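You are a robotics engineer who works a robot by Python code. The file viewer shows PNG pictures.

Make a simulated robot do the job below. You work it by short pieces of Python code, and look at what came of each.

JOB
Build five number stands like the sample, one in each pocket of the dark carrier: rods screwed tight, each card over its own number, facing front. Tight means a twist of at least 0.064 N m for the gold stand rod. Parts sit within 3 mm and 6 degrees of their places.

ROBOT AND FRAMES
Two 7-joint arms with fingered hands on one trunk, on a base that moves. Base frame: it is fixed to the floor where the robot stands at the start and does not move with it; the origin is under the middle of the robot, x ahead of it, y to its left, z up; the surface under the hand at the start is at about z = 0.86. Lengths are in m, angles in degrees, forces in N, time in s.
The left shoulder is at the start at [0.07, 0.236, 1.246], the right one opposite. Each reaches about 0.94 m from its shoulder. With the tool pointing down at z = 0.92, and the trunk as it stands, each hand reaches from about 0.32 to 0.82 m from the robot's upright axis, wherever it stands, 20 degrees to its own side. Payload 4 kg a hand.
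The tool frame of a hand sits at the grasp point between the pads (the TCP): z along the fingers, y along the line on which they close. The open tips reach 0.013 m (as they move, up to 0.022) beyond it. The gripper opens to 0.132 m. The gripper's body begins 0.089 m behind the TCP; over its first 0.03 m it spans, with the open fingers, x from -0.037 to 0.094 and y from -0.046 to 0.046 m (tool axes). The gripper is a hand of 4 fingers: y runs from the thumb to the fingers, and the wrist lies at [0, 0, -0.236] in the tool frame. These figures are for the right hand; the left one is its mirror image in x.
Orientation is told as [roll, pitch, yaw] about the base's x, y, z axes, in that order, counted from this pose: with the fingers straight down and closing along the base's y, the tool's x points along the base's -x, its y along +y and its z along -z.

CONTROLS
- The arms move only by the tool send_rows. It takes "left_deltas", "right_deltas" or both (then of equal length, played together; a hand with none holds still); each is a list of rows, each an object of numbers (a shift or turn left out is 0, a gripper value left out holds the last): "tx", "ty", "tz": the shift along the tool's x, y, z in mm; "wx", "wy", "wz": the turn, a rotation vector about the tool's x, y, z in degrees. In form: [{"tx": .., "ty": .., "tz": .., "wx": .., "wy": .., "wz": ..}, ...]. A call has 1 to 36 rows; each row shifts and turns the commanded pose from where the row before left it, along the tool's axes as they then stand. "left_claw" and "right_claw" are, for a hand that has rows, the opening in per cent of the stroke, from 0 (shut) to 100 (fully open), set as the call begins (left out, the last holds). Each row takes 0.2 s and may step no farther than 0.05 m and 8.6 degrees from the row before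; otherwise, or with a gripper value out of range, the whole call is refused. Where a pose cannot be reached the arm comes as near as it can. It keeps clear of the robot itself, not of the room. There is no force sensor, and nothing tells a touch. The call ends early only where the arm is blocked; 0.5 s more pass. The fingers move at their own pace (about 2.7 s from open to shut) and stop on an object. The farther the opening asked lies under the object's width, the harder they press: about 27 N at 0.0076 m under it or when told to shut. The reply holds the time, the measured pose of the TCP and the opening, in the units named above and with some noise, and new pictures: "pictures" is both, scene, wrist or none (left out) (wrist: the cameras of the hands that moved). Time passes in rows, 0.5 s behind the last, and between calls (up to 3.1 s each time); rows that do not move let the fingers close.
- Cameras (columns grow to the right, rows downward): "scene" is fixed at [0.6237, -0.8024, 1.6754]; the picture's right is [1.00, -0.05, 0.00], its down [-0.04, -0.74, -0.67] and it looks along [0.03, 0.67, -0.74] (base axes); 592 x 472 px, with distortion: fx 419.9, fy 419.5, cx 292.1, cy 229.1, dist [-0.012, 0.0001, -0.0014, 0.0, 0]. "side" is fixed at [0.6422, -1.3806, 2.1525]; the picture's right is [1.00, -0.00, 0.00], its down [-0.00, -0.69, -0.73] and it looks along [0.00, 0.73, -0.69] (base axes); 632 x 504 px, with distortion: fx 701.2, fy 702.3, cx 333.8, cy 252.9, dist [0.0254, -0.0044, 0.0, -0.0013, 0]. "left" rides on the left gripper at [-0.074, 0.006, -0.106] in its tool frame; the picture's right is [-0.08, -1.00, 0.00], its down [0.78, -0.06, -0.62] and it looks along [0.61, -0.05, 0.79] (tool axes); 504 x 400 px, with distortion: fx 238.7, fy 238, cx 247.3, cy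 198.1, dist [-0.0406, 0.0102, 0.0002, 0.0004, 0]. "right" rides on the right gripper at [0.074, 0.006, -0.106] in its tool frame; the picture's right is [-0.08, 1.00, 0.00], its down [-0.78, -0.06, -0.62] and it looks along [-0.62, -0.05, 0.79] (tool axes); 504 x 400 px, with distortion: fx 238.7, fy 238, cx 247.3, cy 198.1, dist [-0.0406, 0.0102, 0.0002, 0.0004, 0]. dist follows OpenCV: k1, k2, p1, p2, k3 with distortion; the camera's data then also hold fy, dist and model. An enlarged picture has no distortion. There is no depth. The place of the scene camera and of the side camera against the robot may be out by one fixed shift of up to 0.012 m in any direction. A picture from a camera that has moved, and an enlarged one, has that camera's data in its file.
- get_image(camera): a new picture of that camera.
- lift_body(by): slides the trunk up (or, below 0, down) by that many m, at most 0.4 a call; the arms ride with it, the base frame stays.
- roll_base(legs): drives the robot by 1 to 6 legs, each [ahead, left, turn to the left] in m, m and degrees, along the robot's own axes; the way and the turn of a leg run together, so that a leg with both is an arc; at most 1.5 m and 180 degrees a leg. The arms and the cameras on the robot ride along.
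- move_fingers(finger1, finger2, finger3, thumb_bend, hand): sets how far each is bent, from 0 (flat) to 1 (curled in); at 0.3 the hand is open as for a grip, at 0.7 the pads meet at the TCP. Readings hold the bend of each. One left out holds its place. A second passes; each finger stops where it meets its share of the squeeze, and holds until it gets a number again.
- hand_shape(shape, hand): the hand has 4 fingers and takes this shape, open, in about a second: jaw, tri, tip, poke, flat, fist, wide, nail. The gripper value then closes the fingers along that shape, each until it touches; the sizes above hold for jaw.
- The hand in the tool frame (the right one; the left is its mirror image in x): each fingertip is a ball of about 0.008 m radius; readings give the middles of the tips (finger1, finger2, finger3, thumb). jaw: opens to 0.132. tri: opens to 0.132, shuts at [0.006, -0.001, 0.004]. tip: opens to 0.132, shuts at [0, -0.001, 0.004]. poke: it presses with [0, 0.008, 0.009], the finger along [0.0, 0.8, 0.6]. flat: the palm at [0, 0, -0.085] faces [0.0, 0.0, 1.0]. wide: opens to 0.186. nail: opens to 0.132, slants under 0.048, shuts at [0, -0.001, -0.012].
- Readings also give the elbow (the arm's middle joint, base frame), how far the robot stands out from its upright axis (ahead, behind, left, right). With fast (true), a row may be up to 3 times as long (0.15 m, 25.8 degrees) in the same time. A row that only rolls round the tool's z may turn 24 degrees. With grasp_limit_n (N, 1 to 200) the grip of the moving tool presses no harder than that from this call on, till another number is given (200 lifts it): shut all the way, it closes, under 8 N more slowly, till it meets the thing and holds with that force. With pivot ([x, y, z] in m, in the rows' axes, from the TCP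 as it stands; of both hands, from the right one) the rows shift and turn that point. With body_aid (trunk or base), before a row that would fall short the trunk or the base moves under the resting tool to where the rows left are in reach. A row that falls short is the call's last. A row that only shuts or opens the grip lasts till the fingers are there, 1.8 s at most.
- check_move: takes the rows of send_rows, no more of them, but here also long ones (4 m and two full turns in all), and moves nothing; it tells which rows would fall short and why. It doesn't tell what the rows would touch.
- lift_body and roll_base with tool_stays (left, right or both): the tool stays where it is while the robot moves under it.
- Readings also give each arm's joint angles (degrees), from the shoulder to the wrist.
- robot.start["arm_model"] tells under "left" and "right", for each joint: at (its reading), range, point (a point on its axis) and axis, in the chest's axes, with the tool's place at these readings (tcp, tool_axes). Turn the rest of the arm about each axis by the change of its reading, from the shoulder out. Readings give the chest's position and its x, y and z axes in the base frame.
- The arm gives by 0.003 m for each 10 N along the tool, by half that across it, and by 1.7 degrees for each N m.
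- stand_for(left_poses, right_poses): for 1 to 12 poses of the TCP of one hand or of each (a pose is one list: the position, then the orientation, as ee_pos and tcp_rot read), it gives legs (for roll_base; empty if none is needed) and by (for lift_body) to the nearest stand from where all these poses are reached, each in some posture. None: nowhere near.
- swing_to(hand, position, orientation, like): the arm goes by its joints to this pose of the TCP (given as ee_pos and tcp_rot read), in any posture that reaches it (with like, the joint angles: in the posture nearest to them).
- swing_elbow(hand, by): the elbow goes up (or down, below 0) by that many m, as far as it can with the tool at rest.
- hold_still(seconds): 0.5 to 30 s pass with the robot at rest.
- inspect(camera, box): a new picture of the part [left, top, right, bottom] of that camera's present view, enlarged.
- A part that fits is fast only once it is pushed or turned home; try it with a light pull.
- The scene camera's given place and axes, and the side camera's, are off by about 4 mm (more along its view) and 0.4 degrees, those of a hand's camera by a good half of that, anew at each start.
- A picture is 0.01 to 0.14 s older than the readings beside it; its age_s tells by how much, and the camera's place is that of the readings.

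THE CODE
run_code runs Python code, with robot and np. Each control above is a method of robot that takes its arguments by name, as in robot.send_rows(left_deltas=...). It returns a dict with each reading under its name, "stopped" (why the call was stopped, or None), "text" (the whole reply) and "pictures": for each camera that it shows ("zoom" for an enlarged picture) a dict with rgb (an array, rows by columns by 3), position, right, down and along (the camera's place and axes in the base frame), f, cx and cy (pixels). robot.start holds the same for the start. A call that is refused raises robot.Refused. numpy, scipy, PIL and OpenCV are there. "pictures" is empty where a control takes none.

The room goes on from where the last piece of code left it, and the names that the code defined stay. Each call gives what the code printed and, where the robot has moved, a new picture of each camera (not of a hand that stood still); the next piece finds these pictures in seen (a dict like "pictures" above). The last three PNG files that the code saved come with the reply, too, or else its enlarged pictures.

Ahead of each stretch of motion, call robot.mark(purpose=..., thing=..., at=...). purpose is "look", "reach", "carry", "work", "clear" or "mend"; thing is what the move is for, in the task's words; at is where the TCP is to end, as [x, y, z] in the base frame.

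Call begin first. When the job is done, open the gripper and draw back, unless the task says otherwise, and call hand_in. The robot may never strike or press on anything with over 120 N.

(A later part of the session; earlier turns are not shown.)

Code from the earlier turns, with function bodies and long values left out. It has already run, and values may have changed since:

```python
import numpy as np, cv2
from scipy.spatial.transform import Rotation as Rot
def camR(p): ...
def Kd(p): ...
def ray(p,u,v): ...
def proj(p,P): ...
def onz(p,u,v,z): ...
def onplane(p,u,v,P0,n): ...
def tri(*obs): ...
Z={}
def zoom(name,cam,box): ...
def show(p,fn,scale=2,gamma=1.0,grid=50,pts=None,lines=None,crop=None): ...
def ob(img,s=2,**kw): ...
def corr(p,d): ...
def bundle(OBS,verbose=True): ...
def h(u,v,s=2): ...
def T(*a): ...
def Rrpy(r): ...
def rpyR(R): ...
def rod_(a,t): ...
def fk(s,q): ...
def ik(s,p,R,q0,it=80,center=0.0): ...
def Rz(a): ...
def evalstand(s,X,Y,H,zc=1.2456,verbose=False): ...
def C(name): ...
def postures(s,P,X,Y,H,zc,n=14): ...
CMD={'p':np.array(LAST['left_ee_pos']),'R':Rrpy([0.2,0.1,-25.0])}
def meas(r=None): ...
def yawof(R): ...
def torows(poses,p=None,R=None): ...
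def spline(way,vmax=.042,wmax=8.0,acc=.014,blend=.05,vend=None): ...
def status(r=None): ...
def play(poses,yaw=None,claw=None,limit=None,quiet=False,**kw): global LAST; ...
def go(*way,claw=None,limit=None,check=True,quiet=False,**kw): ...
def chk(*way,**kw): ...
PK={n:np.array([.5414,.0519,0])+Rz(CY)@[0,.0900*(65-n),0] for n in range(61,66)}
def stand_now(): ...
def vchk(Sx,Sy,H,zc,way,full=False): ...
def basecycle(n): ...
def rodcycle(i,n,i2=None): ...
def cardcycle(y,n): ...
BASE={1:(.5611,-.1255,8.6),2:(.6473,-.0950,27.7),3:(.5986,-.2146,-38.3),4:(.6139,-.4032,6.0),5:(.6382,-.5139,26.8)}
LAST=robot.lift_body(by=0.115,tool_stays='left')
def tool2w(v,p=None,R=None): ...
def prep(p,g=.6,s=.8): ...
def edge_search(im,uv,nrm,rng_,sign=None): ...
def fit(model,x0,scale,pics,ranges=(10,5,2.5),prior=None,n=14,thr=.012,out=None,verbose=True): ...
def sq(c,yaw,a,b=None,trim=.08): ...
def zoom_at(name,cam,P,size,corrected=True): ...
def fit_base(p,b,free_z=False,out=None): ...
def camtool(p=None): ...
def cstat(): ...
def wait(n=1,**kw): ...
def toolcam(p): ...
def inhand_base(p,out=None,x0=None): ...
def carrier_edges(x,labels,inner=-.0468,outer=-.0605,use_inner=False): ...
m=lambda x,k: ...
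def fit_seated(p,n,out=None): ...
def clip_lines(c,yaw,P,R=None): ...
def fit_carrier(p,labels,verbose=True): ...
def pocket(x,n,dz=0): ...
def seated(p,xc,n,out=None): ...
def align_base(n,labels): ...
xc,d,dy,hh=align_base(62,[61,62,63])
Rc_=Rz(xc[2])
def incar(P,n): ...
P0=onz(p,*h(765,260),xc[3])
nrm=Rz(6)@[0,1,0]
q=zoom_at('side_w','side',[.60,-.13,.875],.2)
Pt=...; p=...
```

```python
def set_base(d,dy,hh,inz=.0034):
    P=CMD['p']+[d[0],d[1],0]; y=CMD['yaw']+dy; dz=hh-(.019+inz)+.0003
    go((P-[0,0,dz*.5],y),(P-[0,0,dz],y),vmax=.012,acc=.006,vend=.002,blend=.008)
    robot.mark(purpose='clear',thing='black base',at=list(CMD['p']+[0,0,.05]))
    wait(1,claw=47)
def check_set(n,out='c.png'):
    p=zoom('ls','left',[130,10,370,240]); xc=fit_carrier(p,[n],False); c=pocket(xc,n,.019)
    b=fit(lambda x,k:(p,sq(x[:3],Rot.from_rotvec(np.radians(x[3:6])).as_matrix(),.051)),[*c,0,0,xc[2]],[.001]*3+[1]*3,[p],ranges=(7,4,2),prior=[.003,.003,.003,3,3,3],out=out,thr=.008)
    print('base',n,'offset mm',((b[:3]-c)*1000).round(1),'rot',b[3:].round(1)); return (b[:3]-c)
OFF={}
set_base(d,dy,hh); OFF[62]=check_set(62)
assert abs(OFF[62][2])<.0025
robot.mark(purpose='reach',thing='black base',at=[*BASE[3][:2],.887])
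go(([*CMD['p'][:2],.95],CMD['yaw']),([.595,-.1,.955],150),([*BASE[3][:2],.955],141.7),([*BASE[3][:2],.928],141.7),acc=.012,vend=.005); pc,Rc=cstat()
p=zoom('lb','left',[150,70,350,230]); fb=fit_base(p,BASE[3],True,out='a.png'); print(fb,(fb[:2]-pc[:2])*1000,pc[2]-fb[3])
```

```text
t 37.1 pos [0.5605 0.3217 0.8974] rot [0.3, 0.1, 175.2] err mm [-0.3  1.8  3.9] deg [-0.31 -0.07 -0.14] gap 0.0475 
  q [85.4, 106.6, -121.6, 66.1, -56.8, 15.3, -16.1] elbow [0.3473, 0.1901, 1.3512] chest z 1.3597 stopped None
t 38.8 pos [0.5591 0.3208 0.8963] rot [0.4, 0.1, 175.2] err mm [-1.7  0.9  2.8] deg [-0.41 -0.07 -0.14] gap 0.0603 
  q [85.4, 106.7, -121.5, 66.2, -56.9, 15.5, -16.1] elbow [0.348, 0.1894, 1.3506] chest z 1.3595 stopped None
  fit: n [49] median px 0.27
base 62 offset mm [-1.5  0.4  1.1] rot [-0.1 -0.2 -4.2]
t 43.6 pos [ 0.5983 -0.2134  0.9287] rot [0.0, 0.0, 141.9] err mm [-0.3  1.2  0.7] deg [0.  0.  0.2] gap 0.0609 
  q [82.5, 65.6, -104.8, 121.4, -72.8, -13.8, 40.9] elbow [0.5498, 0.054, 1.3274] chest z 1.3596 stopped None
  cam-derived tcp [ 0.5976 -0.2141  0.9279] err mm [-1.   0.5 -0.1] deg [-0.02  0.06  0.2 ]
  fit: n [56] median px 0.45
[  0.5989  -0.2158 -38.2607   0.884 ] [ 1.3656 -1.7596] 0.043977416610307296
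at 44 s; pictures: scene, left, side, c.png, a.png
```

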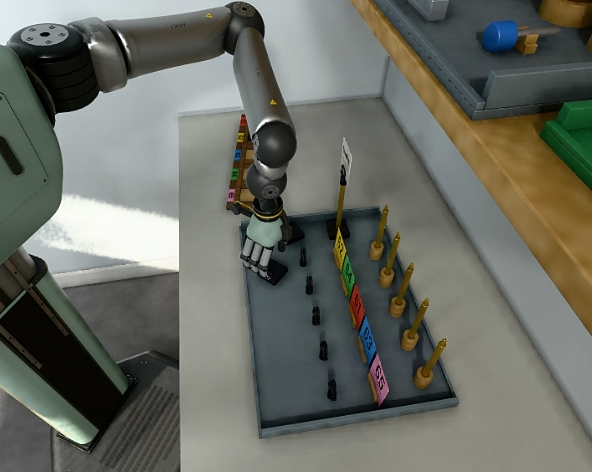

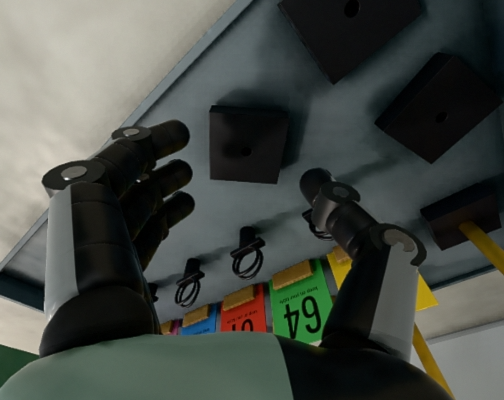

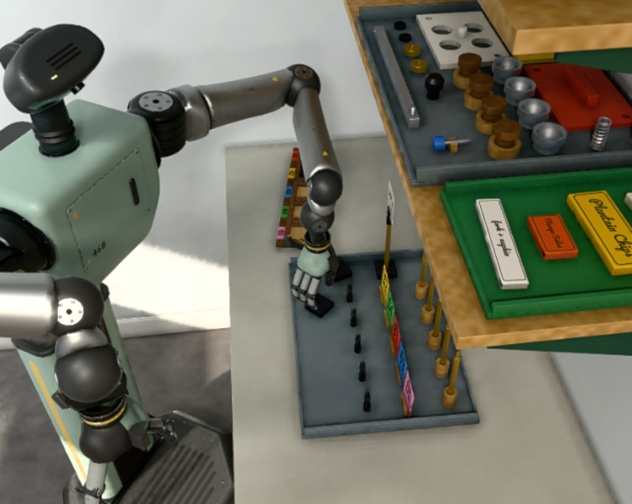

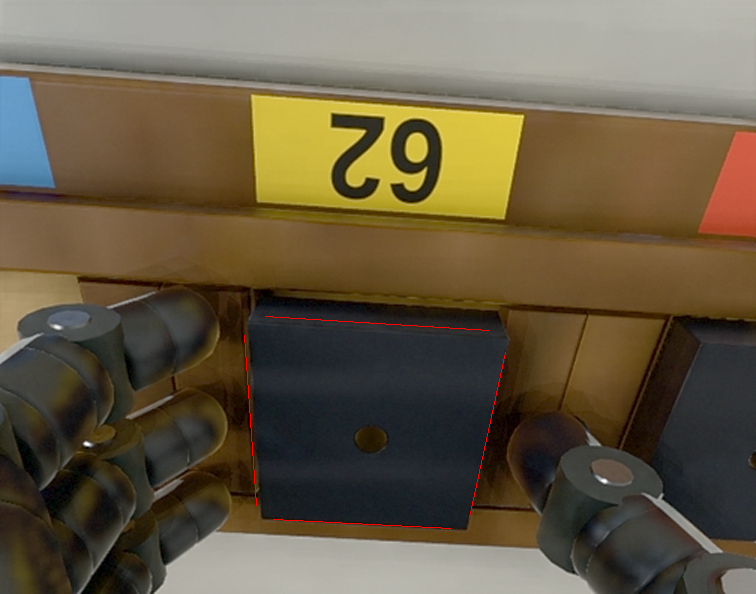

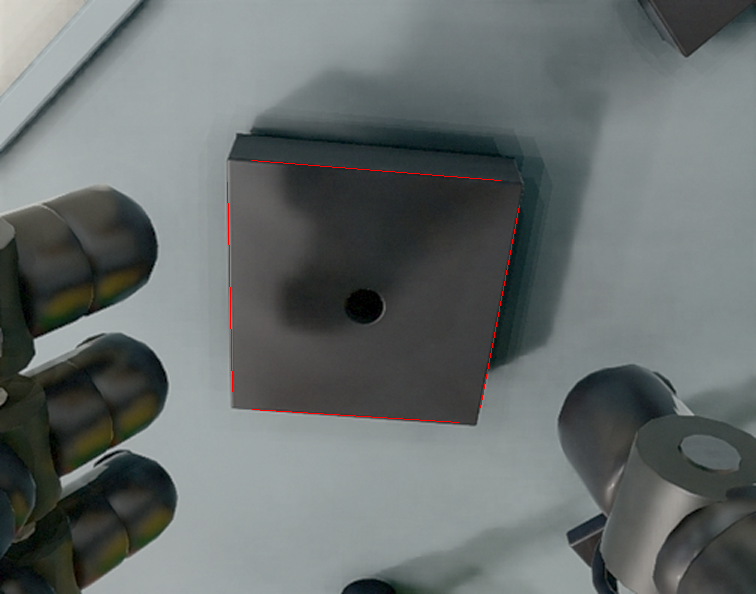

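```python
def pick_base(fb,pc,Rc):
    dy=(fb[2]-yawof(Rc)+45)%90-45
    P=CMD['p']+np.r_[fb[:2]-pc[:2],0]; dz=pc[2]-fb[3]-.003; y=CMD['yaw']+dy
    go((P-[0,0,dz*.4],y),(P-[0,0,dz],y),vmax=.02,acc=.008,vend=.003,blend=.01,quiet=True)
    wait(1,claw=25)
    assert .044<LAST['left_finger_gap']<.051
def carry_base(n,via):
    robot.mark(purpose='carry',thing='black base',at=[*PK[n][:2],.897])
    P=PK[n][:2]+[-.0002,-.0012]
    go(([*CMD['p'][:2],.952],CMD['yaw']),*via,([*P,.95],176.1),([*P,.92],176.1),vend=.005,blend=.035); cstat()
pick_base(fb,pc,Rc); carry_base(63,[])
xc,d,dy,hh=align_base(63,[62,63,64])
```

```text
t 46.2 pos [ 0.5989 -0.2137  0.8873] rot [0.1, -0.1, 141.9] err mm [-1.1  2.7  0.3] deg [-0.02  0.14  0.37] gap 0.0466 
  q [77.5, 63.4, -106.2, 116.6, -67.4, -17.0, 37.4] elbow [0.5563, 0.0413, 1.3161] chest z 1.3594 stopped None
t 50.6 pos [0.552  0.2314 0.9219] rot [-0.1, 0.1, 175.9] err mm [-1.1  1.1  1.9] deg [ 0.09 -0.11 -0.2 ] gap 0.0463 
  q [83.5, 115.1, -110.7, 91.1, -63.3, 2.3, -2.9] elbow [0.2995, 0.1963, 1.3611] chest z 1.3594 stopped None
  cam-derived tcp [0.5529 0.2301 0.9233] err mm [-0.2 -0.2  3.3] deg [0.01 0.04 0.02]
  fit: n [126] median px 0.22
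  fit: n [53] median px 0.13
carrier [ 0.5536  0.2301 -3.86    0.8747] 
in hand [-0.0006  0.0005  0.0035  0.42    0.6598  0.3673] 
shift mm [  1.3   0.5 -45.2] dyaw 0.39 tcp above floor 0.04869280305709078
at 51 s; pictures: scene, left, side, b.png
```

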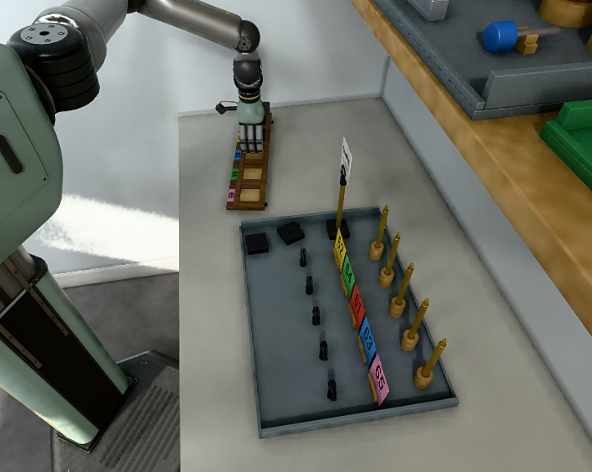

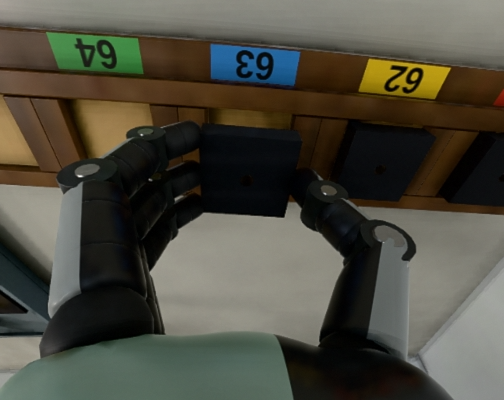

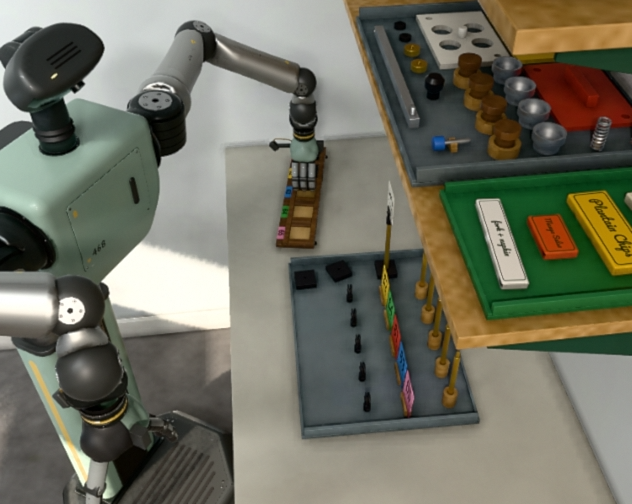

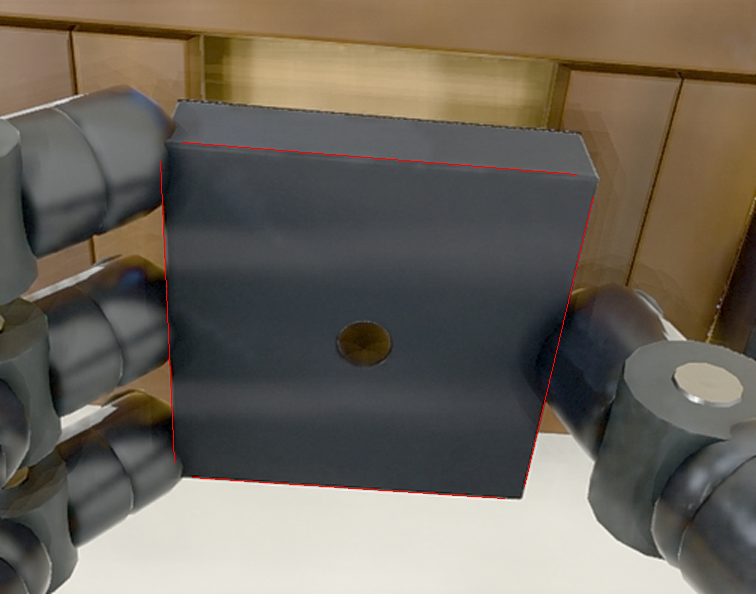

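```python
set_base(d,dy,hh-.001); OFF[63]=check_set(63)
assert abs(OFF[63][2])<.0025
def to_base(i,yaw,via=()):
    robot.mark(purpose='reach',thing='black base',at=[*BASE[i][:2],.887])
    go(([*CMD['p'][:2],.945],CMD['yaw']),*via,([*BASE[i][:2],.95],yaw),([*BASE[i][:2],.926],yaw),acc=.012,vend=.005,blend=.035); pc,Rc=cstat()
    p=zoom('lb','left',[150,70,350,230]); fb=fit_base(p,BASE[i],True,out='a.png'); print(fb,(fb[:2]-pc[:2])*1000,pc[2]-fb[3])
    return fb,pc,Rc
fb,pc,Rc=to_base(1,188.6)
```

```text
t 51.6 pos [0.5547 0.2322 0.8974] rot [0.2, -0.2, 176.5] err mm [0.2 1.4 3. ] deg [-0.19  0.21  0.01] gap 0.0465 
  q [85.3, 112.7, -116.2, 88.2, -59.6, 2.9, -2.7] elbow [0.3118, 0.1932, 1.3529] chest z 1.3583 stopped None
t 53.3 pos [0.5545 0.2333 0.8961] rot [0.2, -0.2, 176.5] err mm [0.  2.5 1.7] deg [-0.19  0.21  0.01] gap 0.0649 
  q [85.2, 112.7, -116.2, 88.3, -59.5, 2.9, -2.6] elbow [0.3118, 0.1932, 1.3529] chest z 1.3583 stopped None
  fit: n [56] median px 0.28
base 63 offset mm [-0.4  0.7 -0.6] rot [-0.  -1.6 -3.8]
t 57.0 pos [ 0.5612 -0.1234  0.9289] rot [0.0, 0.1, -171.8] err mm [0.1 2.1 2.9] deg [ 0.01 -0.1  -0.4 ] gap 0.0615 
  q [80.7, 83.1, -106.1, 128.8, -70.3, -16.7, 76.4] elbow [0.4809, 0.1289, 1.3412] chest z 1.3605 stopped None
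  cam-derived tcp [ 0.5617 -0.1248  0.9277] err mm [0.6 0.7 1.7] deg [ 0.05 -0.02 -0.16]
  fit: n [56] median px 0.3
[ 0.5607 -0.1261  8.908   0.884 ] [-0.9992 -1.2416] 0.043774239477269994
at 57 s; pictures: scene, left, side, c.png, a.png
```

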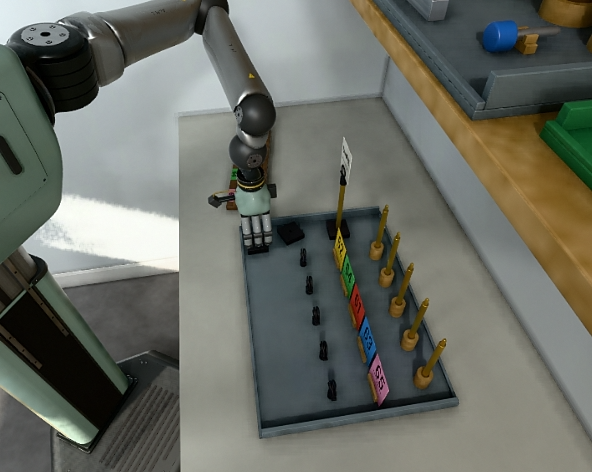

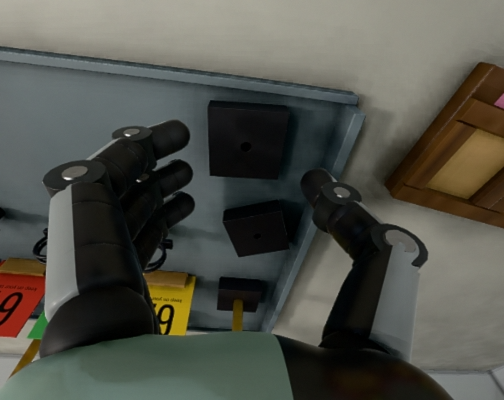

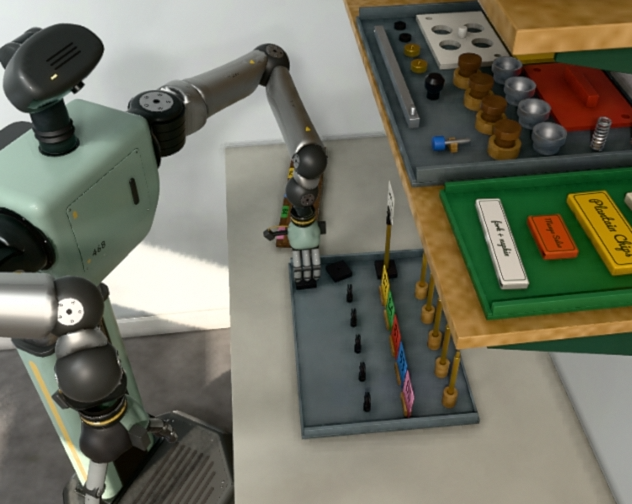

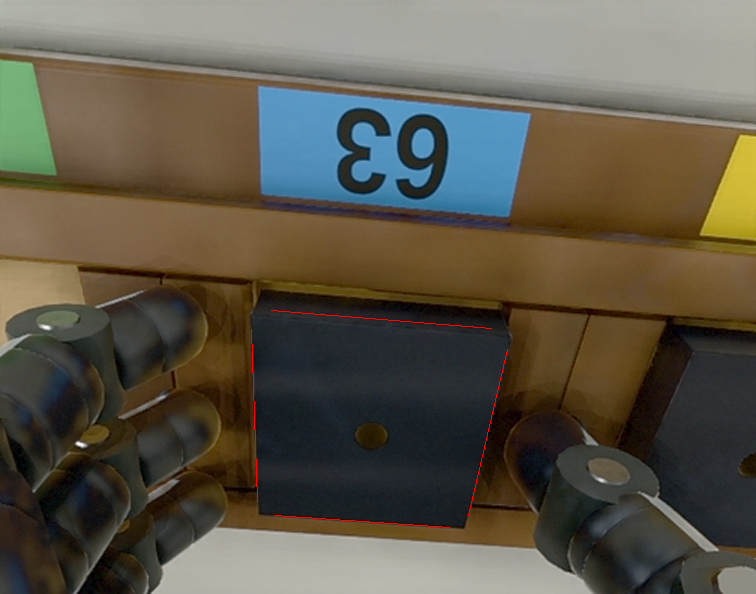

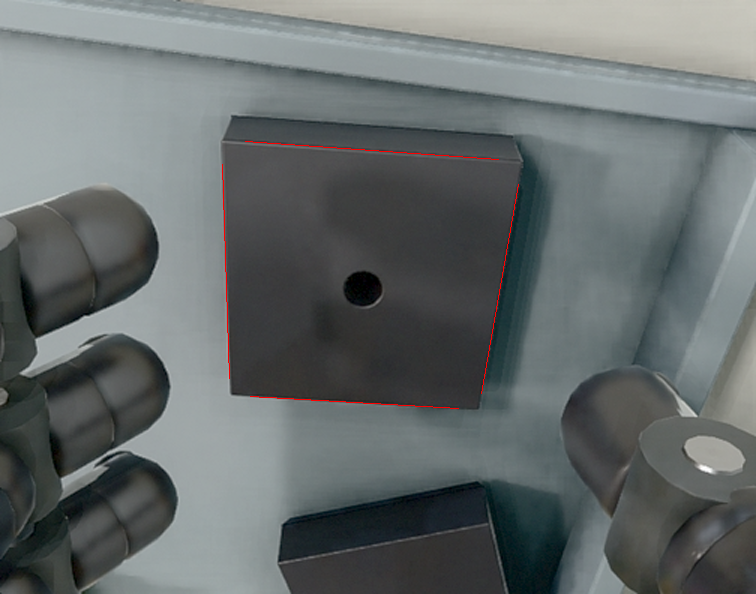

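```python
pick_base(fb,pc,Rc); carry_base(64,[])
xc,d,dy,hh=align_base(64,[63,64,65])
assert np.linalg.norm(d[:2])<.004 and abs(dy)<2.5 and abs(d[2]+.045)<.004
set_base(d,dy,hh-.001); OFF[64]=check_set(64)
assert abs(OFF[64][2])<.0025
fb,pc,Rc=to_base(2,117.7)
```

```text
t 59.5 pos [ 0.5612 -0.1249  0.8852] rot [0.0, 0.0, -171.2] err mm [ 1.1  1.8 -0. ] deg [ 0.    0.   -0.27] gap 0.0476 
  q [80.1, 79.9, -113.7, 124.5, -62.3, -19.8, 73.9] elbow [0.4882, 0.1174, 1.3313] chest z 1.3588 stopped None
t 62.7 pos [0.5461 0.1409 0.923 ] rot [-0.2, 0.0, 176.2] err mm [-1.1  0.4  3. ] deg [ 0.2  -0.01  0.1 ] gap 0.0466 
  q [81.9, 115.3, -109.0, 108.2, -63.9, -4.9, 12.7] elbow [0.2991, 0.1964, 1.3616] chest z 1.3575 stopped None
  cam-derived tcp [0.5453 0.1405 0.924 ] err mm [-1.8 -0.   4. ] deg [0.18 0.04 0.31]
  fit: n [126] median px 0.13
  fit: n [53] median px 0.18
carrier [ 0.5528  0.2307 -3.8982  0.8739] 
in hand [ 0.0002  0.      0.0034  0.1477 -0.0813  0.1573] 
shift mm [  1.1   0.5 -46.6] dyaw -0.15 tcp above floor 0.050038408652021915
t 64.0 pos [0.5479 0.1395 0.8963] rot [0.1, 0.0, 175.8] err mm [-0.3 -1.5  3.2] deg [-0.1   0.01 -0.15] gap 0.0464 
  q [81.2, 112.5, -113.6, 105.7, -58.3, -4.9, 11.9] elbow [0.312, 0.1947, 1.3599] chest z 1.358 stopped None
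t 65.7 pos [0.5485 0.1404 0.897 ] rot [0.3, 0.0, 175.9] err mm [ 0.3 -0.6  3.9] deg [-0.3   0.02 -0.05] gap 0.0655 
  q [81.2, 112.5, -113.7, 105.4, -58.2, -4.5, 11.7] elbow [0.3169, 0.1925, 1.3611] chest z 1.358 stopped None
  fit: n [55] median px 0.18
base 64 offset mm [ 0.3 -0.6 -0.3] rot [ 0.2  0.7 -4. ]
t 69.2 pos [ 0.6461 -0.0927  0.9279] rot [0.1, 0.2, 117.8] err mm [-1.2  2.3  1.9] deg [-0.22 -0.    0.1 ] gap 0.0628 
  q [77.6, 81.4, -98.7, 111.9, -70.7, -9.4, -8.2] elbow [0.4874, 0.1253, 1.3353] chest z 1.3609 stopped None
  cam-derived tcp [ 0.6476 -0.0936  0.9272] err mm [0.3 1.4 1.2] deg [-0.17 -0.1   0.22]
  fit: n [56] median px 0.28
[ 0.6468 -0.0959 27.4351  0.8835] [-0.835  -2.2801] 0.04365133704364954
at 69 s; pictures: scene, left, side, b.png, c.png, a.png
```

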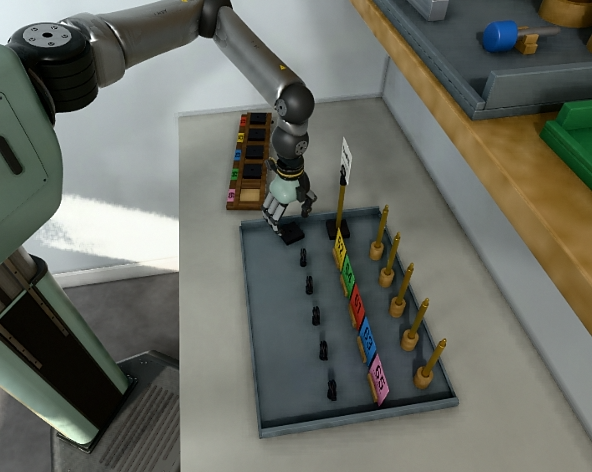

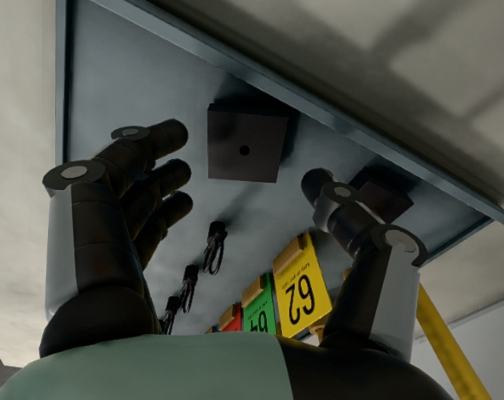

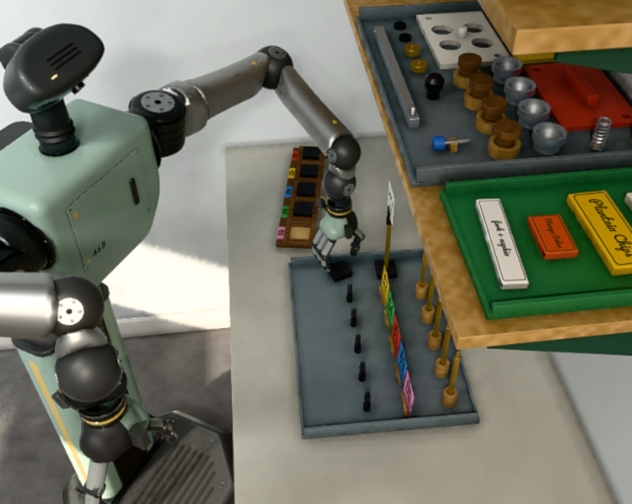

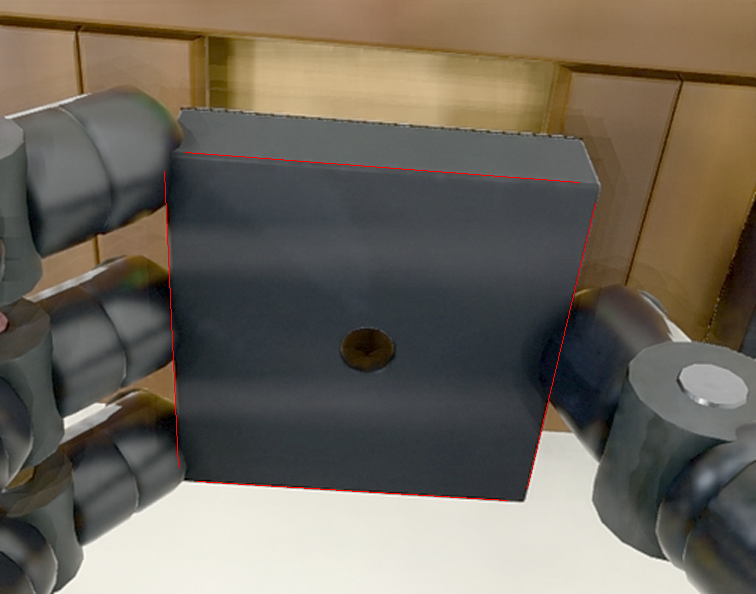

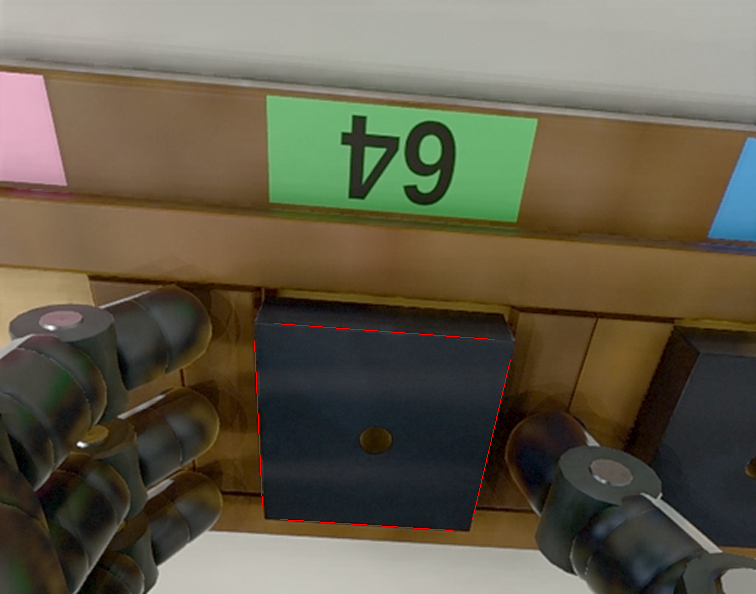

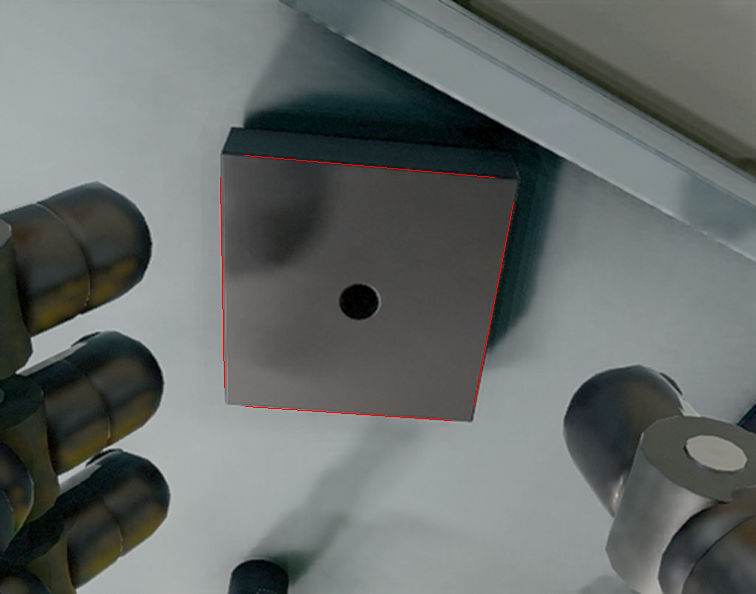

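```python
pick_base(fb,pc,Rc); carry_base(65,[])
xc,d,dy,hh=align_base(65,[64,65])
assert np.linalg.norm(d[:2])<.004 and abs(dy)<2.5 and abs(d[2]+.045)<.004
set_base(d,dy,hh-.001); OFF[65]=check_set(65)
q=zoom_at('sc_sample','scene',[.765,-.09,1.0],.36); show(q,'a.png',gamma=.7)
q=zoom_at('side_sample','side',[.765,-.09,1.0],.32); show(q,'b.png',gamma=.7)
```

```text
t 71.8 pos [ 0.6461 -0.0947  0.8866] rot [0.2, 0.2, 117.3] err mm [-0.4  2.6  1.3] deg [-0.27  0.09  0.09] gap 0.0468 
  q [72.8, 78.7, -100.7, 108.3, -64.3, -11.4, -10.4] elbow [0.4954, 0.1123, 1.3266] chest z 1.3609 stopped None
t 75.3 pos [0.5411 0.0515 0.9202] rot [0.0, -0.3, 175.9] err mm [-0.1  0.8  0.2] deg [ 0.02  0.3  -0.2 ] gap 0.047 
  q [79.1, 109.9, -107.8, 120.4, -63.6, -10.4, 28.4] elbow [0.3321, 0.1928, 1.363] chest z 1.3552 stopped None
  cam-derived tcp [0.5404 0.0516 0.9203] err mm [-0.8  0.9  0.3] deg [-0.11  0.33 -0.11]
  fit: n [84] median px 0.14
  fit: n [52] median px 0.17
carrier [ 0.5531  0.2312 -3.8939  0.8741] 
in hand [-0.0001 -0.0002  0.0028 -0.0169  0.102   0.3384] 
shift mm [  0.6  -0.2 -43.4] dyaw 0.46 tcp above floor 0.046176545244750566
t 76.5 pos [0.542  0.0501 0.8975] rot [0.1, 0.2, 176.3] err mm [ 0.2 -0.4  0.6] deg [-0.11 -0.19 -0.26] gap 0.047 
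  q [77.7, 107.9, -111.4, 118.4, -58.2, -11.7, 27.9] elbow [0.3403, 0.1895, 1.3591] chest z 1.3552 stopped None
t 77.9 pos [0.5422 0.0511 0.8974] rot [0.0, 0.2, 176.3] err mm [0.4 0.6 0.5] deg [-0.01 -0.2  -0.26] gap 0.0628 
  q [77.7, 107.8, -111.4, 118.4, -58.2, -11.7, 28.0] elbow [0.3422, 0.1902, 1.3614] chest z 1.3552 stopped None
  fit: n [53] median px 0.25
base 65 offset mm [-0.8  0.5 -0.3] rot [-0.1 -1.2 -4. ]
at 78 s; pictures: scene, left, side, c.png, a.png, b.png
```

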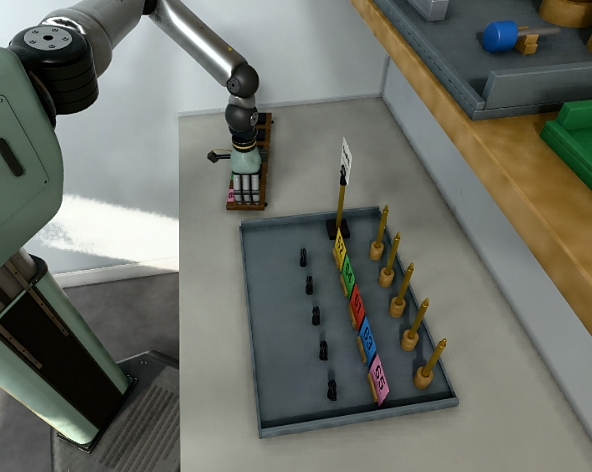

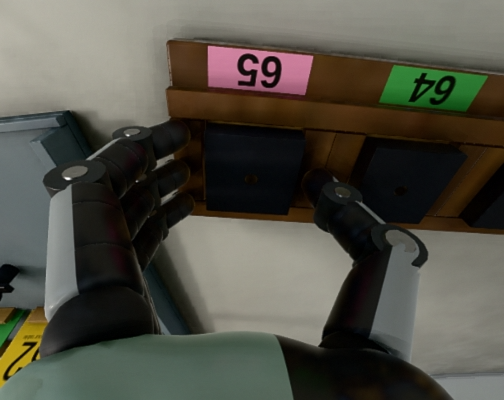

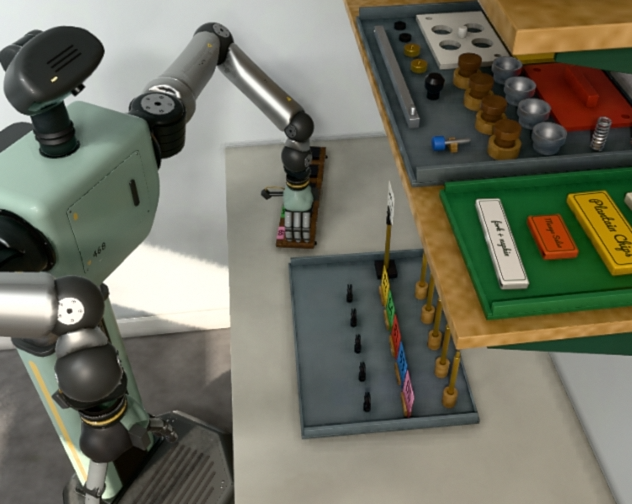

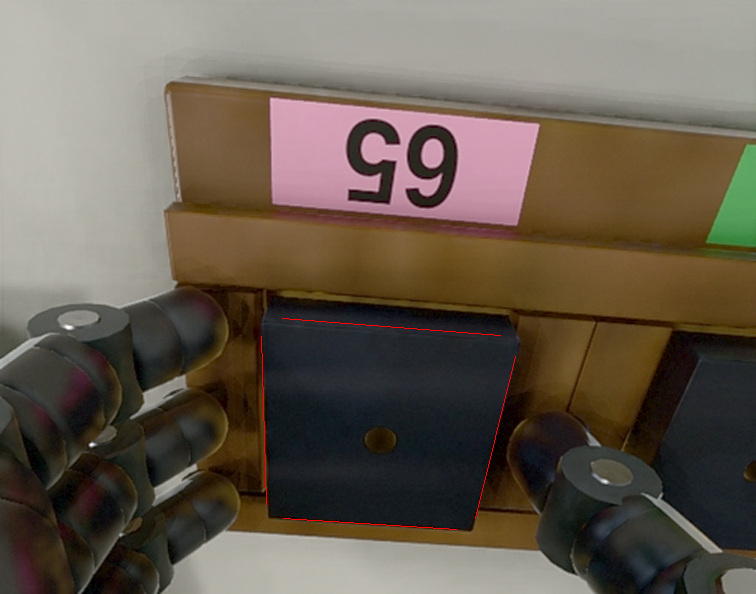

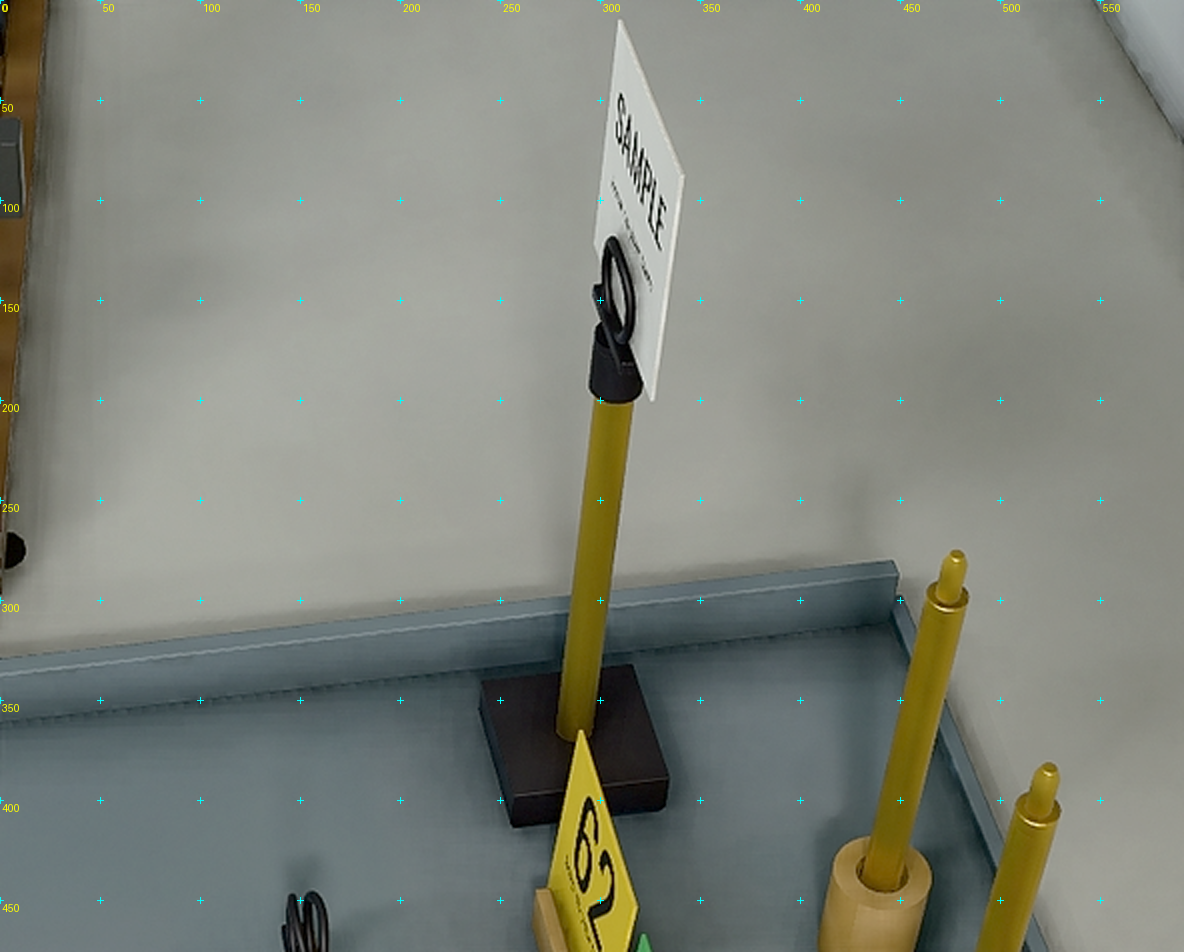

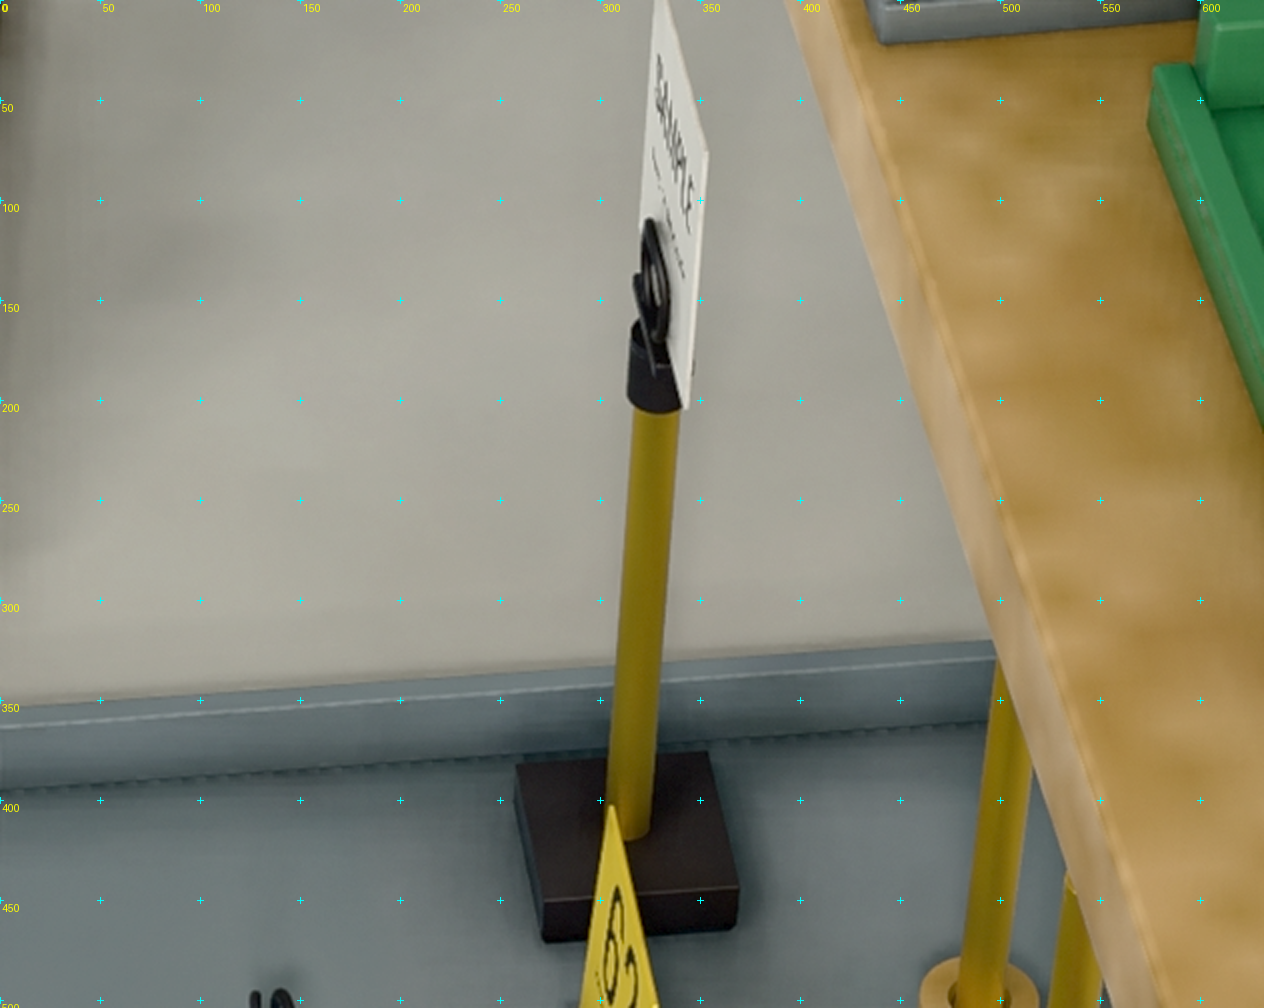

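```python
p=C('sc_sample')
Q=np.array([onz(p,*h(*q),.8845) for q in[(480,680),(633,665),(669,777),(509,796)]]); S0=Q.mean(0); print('sample base',S0,np.degrees(np.arctan2(*(Q[1]-Q[0])[[1,0]])))
ny=Rz(5.8)@[0,1,0]; nx=Rz(5.8)@[1,0,0]
vd=(S0-p['position']); vd[2]=0; vd/=np.linalg.norm(vd)
print('socket bottom front',onplane(p,*h(613,403),S0-vd*.0078,vd),'width',onplane(p,*h(589,385),S0,vd),onplane(p,*h(642,385),S0,vd))
print('rod edges',onplane(p,*h(576,550),S0,vd),onplane(p,*h(616,550),S0,vd))
for nm,q,s in[('card near bottom',(653,400),-1),('card near top',(683,177),-1),('card far top',(620,20),1),('card far bottom',(595,246),1)]: print(nm,onplane(p,*h(*q),S0+ny*s*.035,ny))
print('ring top',onplane(p,*h(612,237),S0+ny*.009,ny))
# loose rod R1
R1=np.array([.853,-.1705,0]); vd=(R1-p['position']); vd[2]=0; vd/=np.linalg.norm(vd)
for nm,q in[('tip',(957,555)),('shoulder',(948,597)),('holder top',(883,873)),('l',(927,598)),('r',(969,598)),('peg l',(940,577)),('peg r',(966,577)),('hole l',(857,872)),('hole r',(909,874)),('holder l',(833,872)),('holder r',(932,876))]: print(nm,onplane(p,*h(*q),R1,vd))
print('R3 shoulder',T(('r0_a',592,731),('sc_far',1153,499)),'holder',T(('r0_a',565,514),('sc_far',1074,721)))
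print('R5 shoulder',T(('r0_a',290,750),('sc_near',1054,358),('side_rods',785,654)),'holder',T(('r0_a',313,542),('sc_near',957,523),('side_rods',750,852)))
```

```text
sample base [ 0.7683 -0.0894  0.8845] 4.463206614840155
socket bottom front [ 0.7674 -0.0972  1.0354] width [ 0.7616 -0.088   1.0345] [ 0.7767 -0.0912  1.0366]
rod edges [ 0.7631 -0.0883  0.9663] [ 0.7751 -0.0908  0.9681]
card near bottom [ 0.773  -0.1241  1.0606]
card near top [ 0.7734 -0.1241  1.1395]
card far top [ 0.766  -0.0545  1.1397]
card far bottom [ 0.7657 -0.0545  1.0593]
ring top [ 0.7651 -0.0807  1.0841]
tip [ 0.8532 -0.1706  1.0409]
shoulder [ 0.8534 -0.1706  1.0244]
holder top [ 0.8532 -0.1706  0.9025]
l [ 0.8482 -0.1687  1.0223]
r [ 0.8587 -0.1726  1.0257]
peg l [ 0.8502 -0.1695  1.0313]
peg r [ 0.8567 -0.1719  1.0334]
hole l [ 0.8459 -0.1679  0.9002]
hole r [ 0.8604 -0.1733  0.9048]
holder l [ 0.8392 -0.1654  0.8976]
holder r [ 0.8668 -0.1756  0.9063]
R3 shoulder (array([ 0.8694, -0.3301,  1.0251]), [0.0, 0.0]) holder (array([ 0.869 , -0.3295,  0.9016]), [0.4, 0.4])
R5 shoulder (array([ 0.8857, -0.4889,  1.0234]), [0.4, 0.7, 0.6]) holder (array([ 0.886 , -0.4891,  0.9023]), [0.1, 0.6, 0.6])
at 78 s; pictures: none, as the robot has not moved
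```

```python
RODS={i:np.array([.8532,-.1706,0])+(i-1)*np.array([.00812,-.0796,0]) for i in range(1,6)}
def to_rod(i): 
    R=RODS[i]; return [((.64,-.17,1.04),130),((.72,min(R[1],-.25),1.075),110),((R[0],R[1],1.07),100),((R[0],R[1],.98),100)]
def rod_to(i,n):
    R=RODS[i]; return [((R[0],R[1],1.07),100),((.74,min(R[1],-.25),1.075),120),((.64,-.16,1.045),160),((.57,0,1.03),200),((*PK[n][:2],1.03),240),((*PK[n][:2],1.0),240),((PK[n][0],PK[n][1]-.07,1.01),100)]
def seq(pairs):
    w=[((.5418,.0505,.95),176)]
    for i,n in pairs: w+=to_rod(i)+rod_to(i,n)
    return w
c0,H0=stand_now(); print(c0+Rz(H0)@[.0662,.2367,0],H0)
for st in[(.27,-.15,-25,1.36),(.27,-.15,-25,1.39),(.27,-.15,-25,1.42),(.31,-.19,-25,1.39),(.33,-.22,-25,1.39),(.33,-.22,-25,1.42),(.33,-.22,-15,1.40)]:
    print('--',st)
    for pr in[(1,61),(3,63),(4,64),(5,65)]: print(pr,vchk(*st,seq([pr])+to_rod(pr[0])))
```

```text
[ 0.2697 -0.1486  1.3552] -25.037662349201597
-- (0.27, -0.15, -25, 1.36)
(1, 61) OK
(3, 63) row 9, 10, 11, 12, 13 (row 9: joint 3, 5 at its end; short by 0.112 m and 25.0 degrees
(4, 64) row 9, 10, 11, 12, 13, 15, 16 (row 9: joint 3, 5 at its end; short by 0.113 m and 26.0 degrees
(5, 65) row 4, 5, 6, 9, 10, 11, 12, 13, 15, 16 (row 4: joint 3 at its end; short by 0.05 m and 2.0 degrees; the last p
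-- (0.27, -0.15, -25, 1.39)
(1, 61) OK
(3, 63) OK
(4, 64) row 15, 16 (row 15: joint 3 at its end; short by 0.004 m and 0.0 degrees
(5, 65) row 4, 5, 6, 15, 16 (row 4: joint 3 at its end; short by 0.048 m and 2.0 degrees; the last pose is in reach wi
-- (0.27, -0.15, -25, 1.42)
(1, 61) OK
(3, 63) OK
(4, 64) row 5, 15, 16 (row 5: joint 3 at its end; short by 0.056 m and 0.0 degrees
(5, 65) row 4, 5, 6, 15, 16 (row 4: joint 3 at its end; short by 0.049 m and 2.0 degrees; the last pose is in reach wi
-- (0.31, -0.19, -25, 1.39)
(1, 61) OK
(3, 63) row 9, 10, 11, 12, 13 (row 9: joint 3, 5 at its end; short by 0.151 m and 34.0 degrees
(4, 64) row 9, 10, 11, 12, 13 (row 9: joint 3, 5 at its end; short by 0.152 m and 35.0 degrees
(5, 65) row 9, 10, 11, 12, 13 (row 9: joint 5 at its end; short by 0.151 m and 34.0 degrees
-- (0.33, -0.22, -25, 1.39)
(1, 61) OK
(3, 63) row 8, 9, 10, 11, 12, 13 (row 8: joint 3, 5 at its end; short by 0.017 m and 3.0 degrees
(4, 64) row 8, 9, 10, 11, 12, 13 (row 8: joint 5 at its end; short by 0.016 m and 2.0 degrees
(5, 65) row 8, 9, 10, 11, 12, 13 (row 8: joint 5 at its end; short by 0.015 m and 2.0 degrees
-- (0.33, -0.22, -25, 1.42)
(1, 61) row 11, 12 (row 11: joint 3 at its end; short by 0.021 m and 0.0 degrees
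(3, 63) OK
(4, 64) OK
(5, 65) OK
-- (0.33, -0.22, -15, 1.4)
(1, 61) OK
(3, 63) OK
(4, 64) OK
(5, 65) OK
at 78 s; pictures: scene, side
```

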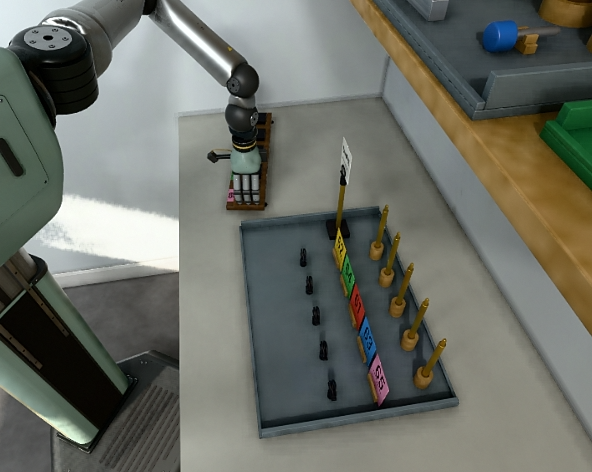

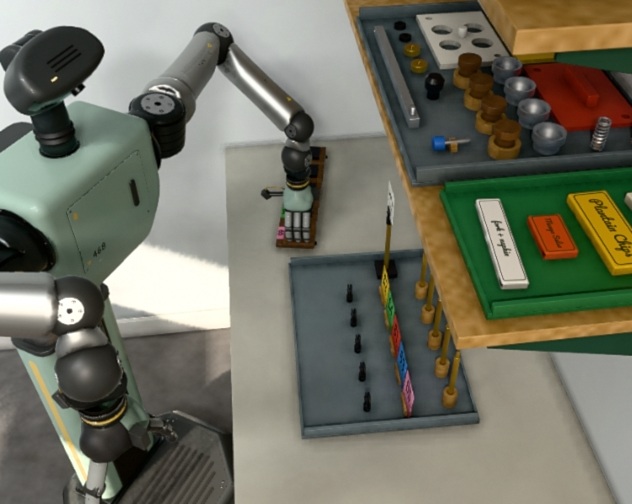

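```python
robot.mark(purpose='reach',thing='gold stand rod',at=[*RODS[1][:2],.98])
z0=LAST['chest position'][2]
LAST=robot.lift_body(by=0.045); CMD['p']=CMD['p']+[0,0,LAST['chest position'][2]-z0]; status()
print(chk(([.58,-.04,.985],160),([.64,-.19,1.04],125),([.75,-.265,1.075],100),([*RODS[1][:2],1.068],96)))
go(([.58,-.04,.985],160),([.64,-.19,1.04],125),([.75,-.265,1.075],100),([*RODS[1][:2],1.068],96),claw=28,vend=.004,blend=.04); cstat()
def armclear(r=None):
    r=r or LAST; A=np.array(r['chest axes']); c=np.array(r['chest position'])
    _,_,P,_=fk('left',r['left_joint angles']); W=c+P@A; best=9
    for a,b in[(W[1],W[3]),(W[3],W[4]),(W[4],W[5])]:
        for t in np.linspace(0,1,21):
            q=a+(b-a)*t; dx=(.6618-(q[1]-.067)*.126-q[0])*.992; dz=max(1.504-q[2],q[2]-1.56,0)
            best=min(best,np.hypot(max(dx,0),dz))
    print('  elbow',W[3].round(3),'j5',W[4].round(3),'axis to shelf',round(best,3))
armclear()
show(zoom('lr','left',[140,60,360,235]),'a.png',gamma=.7)
```

```text
t 79.1 pos [0.5408 0.0511 0.942 ] rot [0.1, 0.0, 176.4] err mm [-1.   0.6 -2.1] deg [-0.1   0.01 -0.16] gap 0.0621 
  q [80.5, 107.8, -113.7, 118.0, -59.0, -12.1, 27.7] elbow [0.3422, 0.1887, 1.4019] chest z 1.4024 stopped None
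(16, 'every row is in reach')
t 83.2 pos [ 0.8541 -0.1691  1.0661] rot [0.0, 0.0, 96.0] err mm [ 0.9  1.5 -1.9] deg [0. 0. 0.] gap 0.0362 
  q [103.5, 47.1, -122.7, 64.7, -72.9, 17.8, -41.3] elbow [0.5976, -0.0448, 1.4473] chest z 1.404 stopped None
  cam-derived tcp [ 0.8539 -0.1703  1.0657] err mm [ 0.7  0.3 -2.3] deg [ 0.02  0.04 -0.05]
  elbow [ 0.601 -0.043  1.447] j5 [ 0.835 -0.185  1.379] axis to shelf 0.077
at 83 s; pictures: scene, right, left, side, a.png
```

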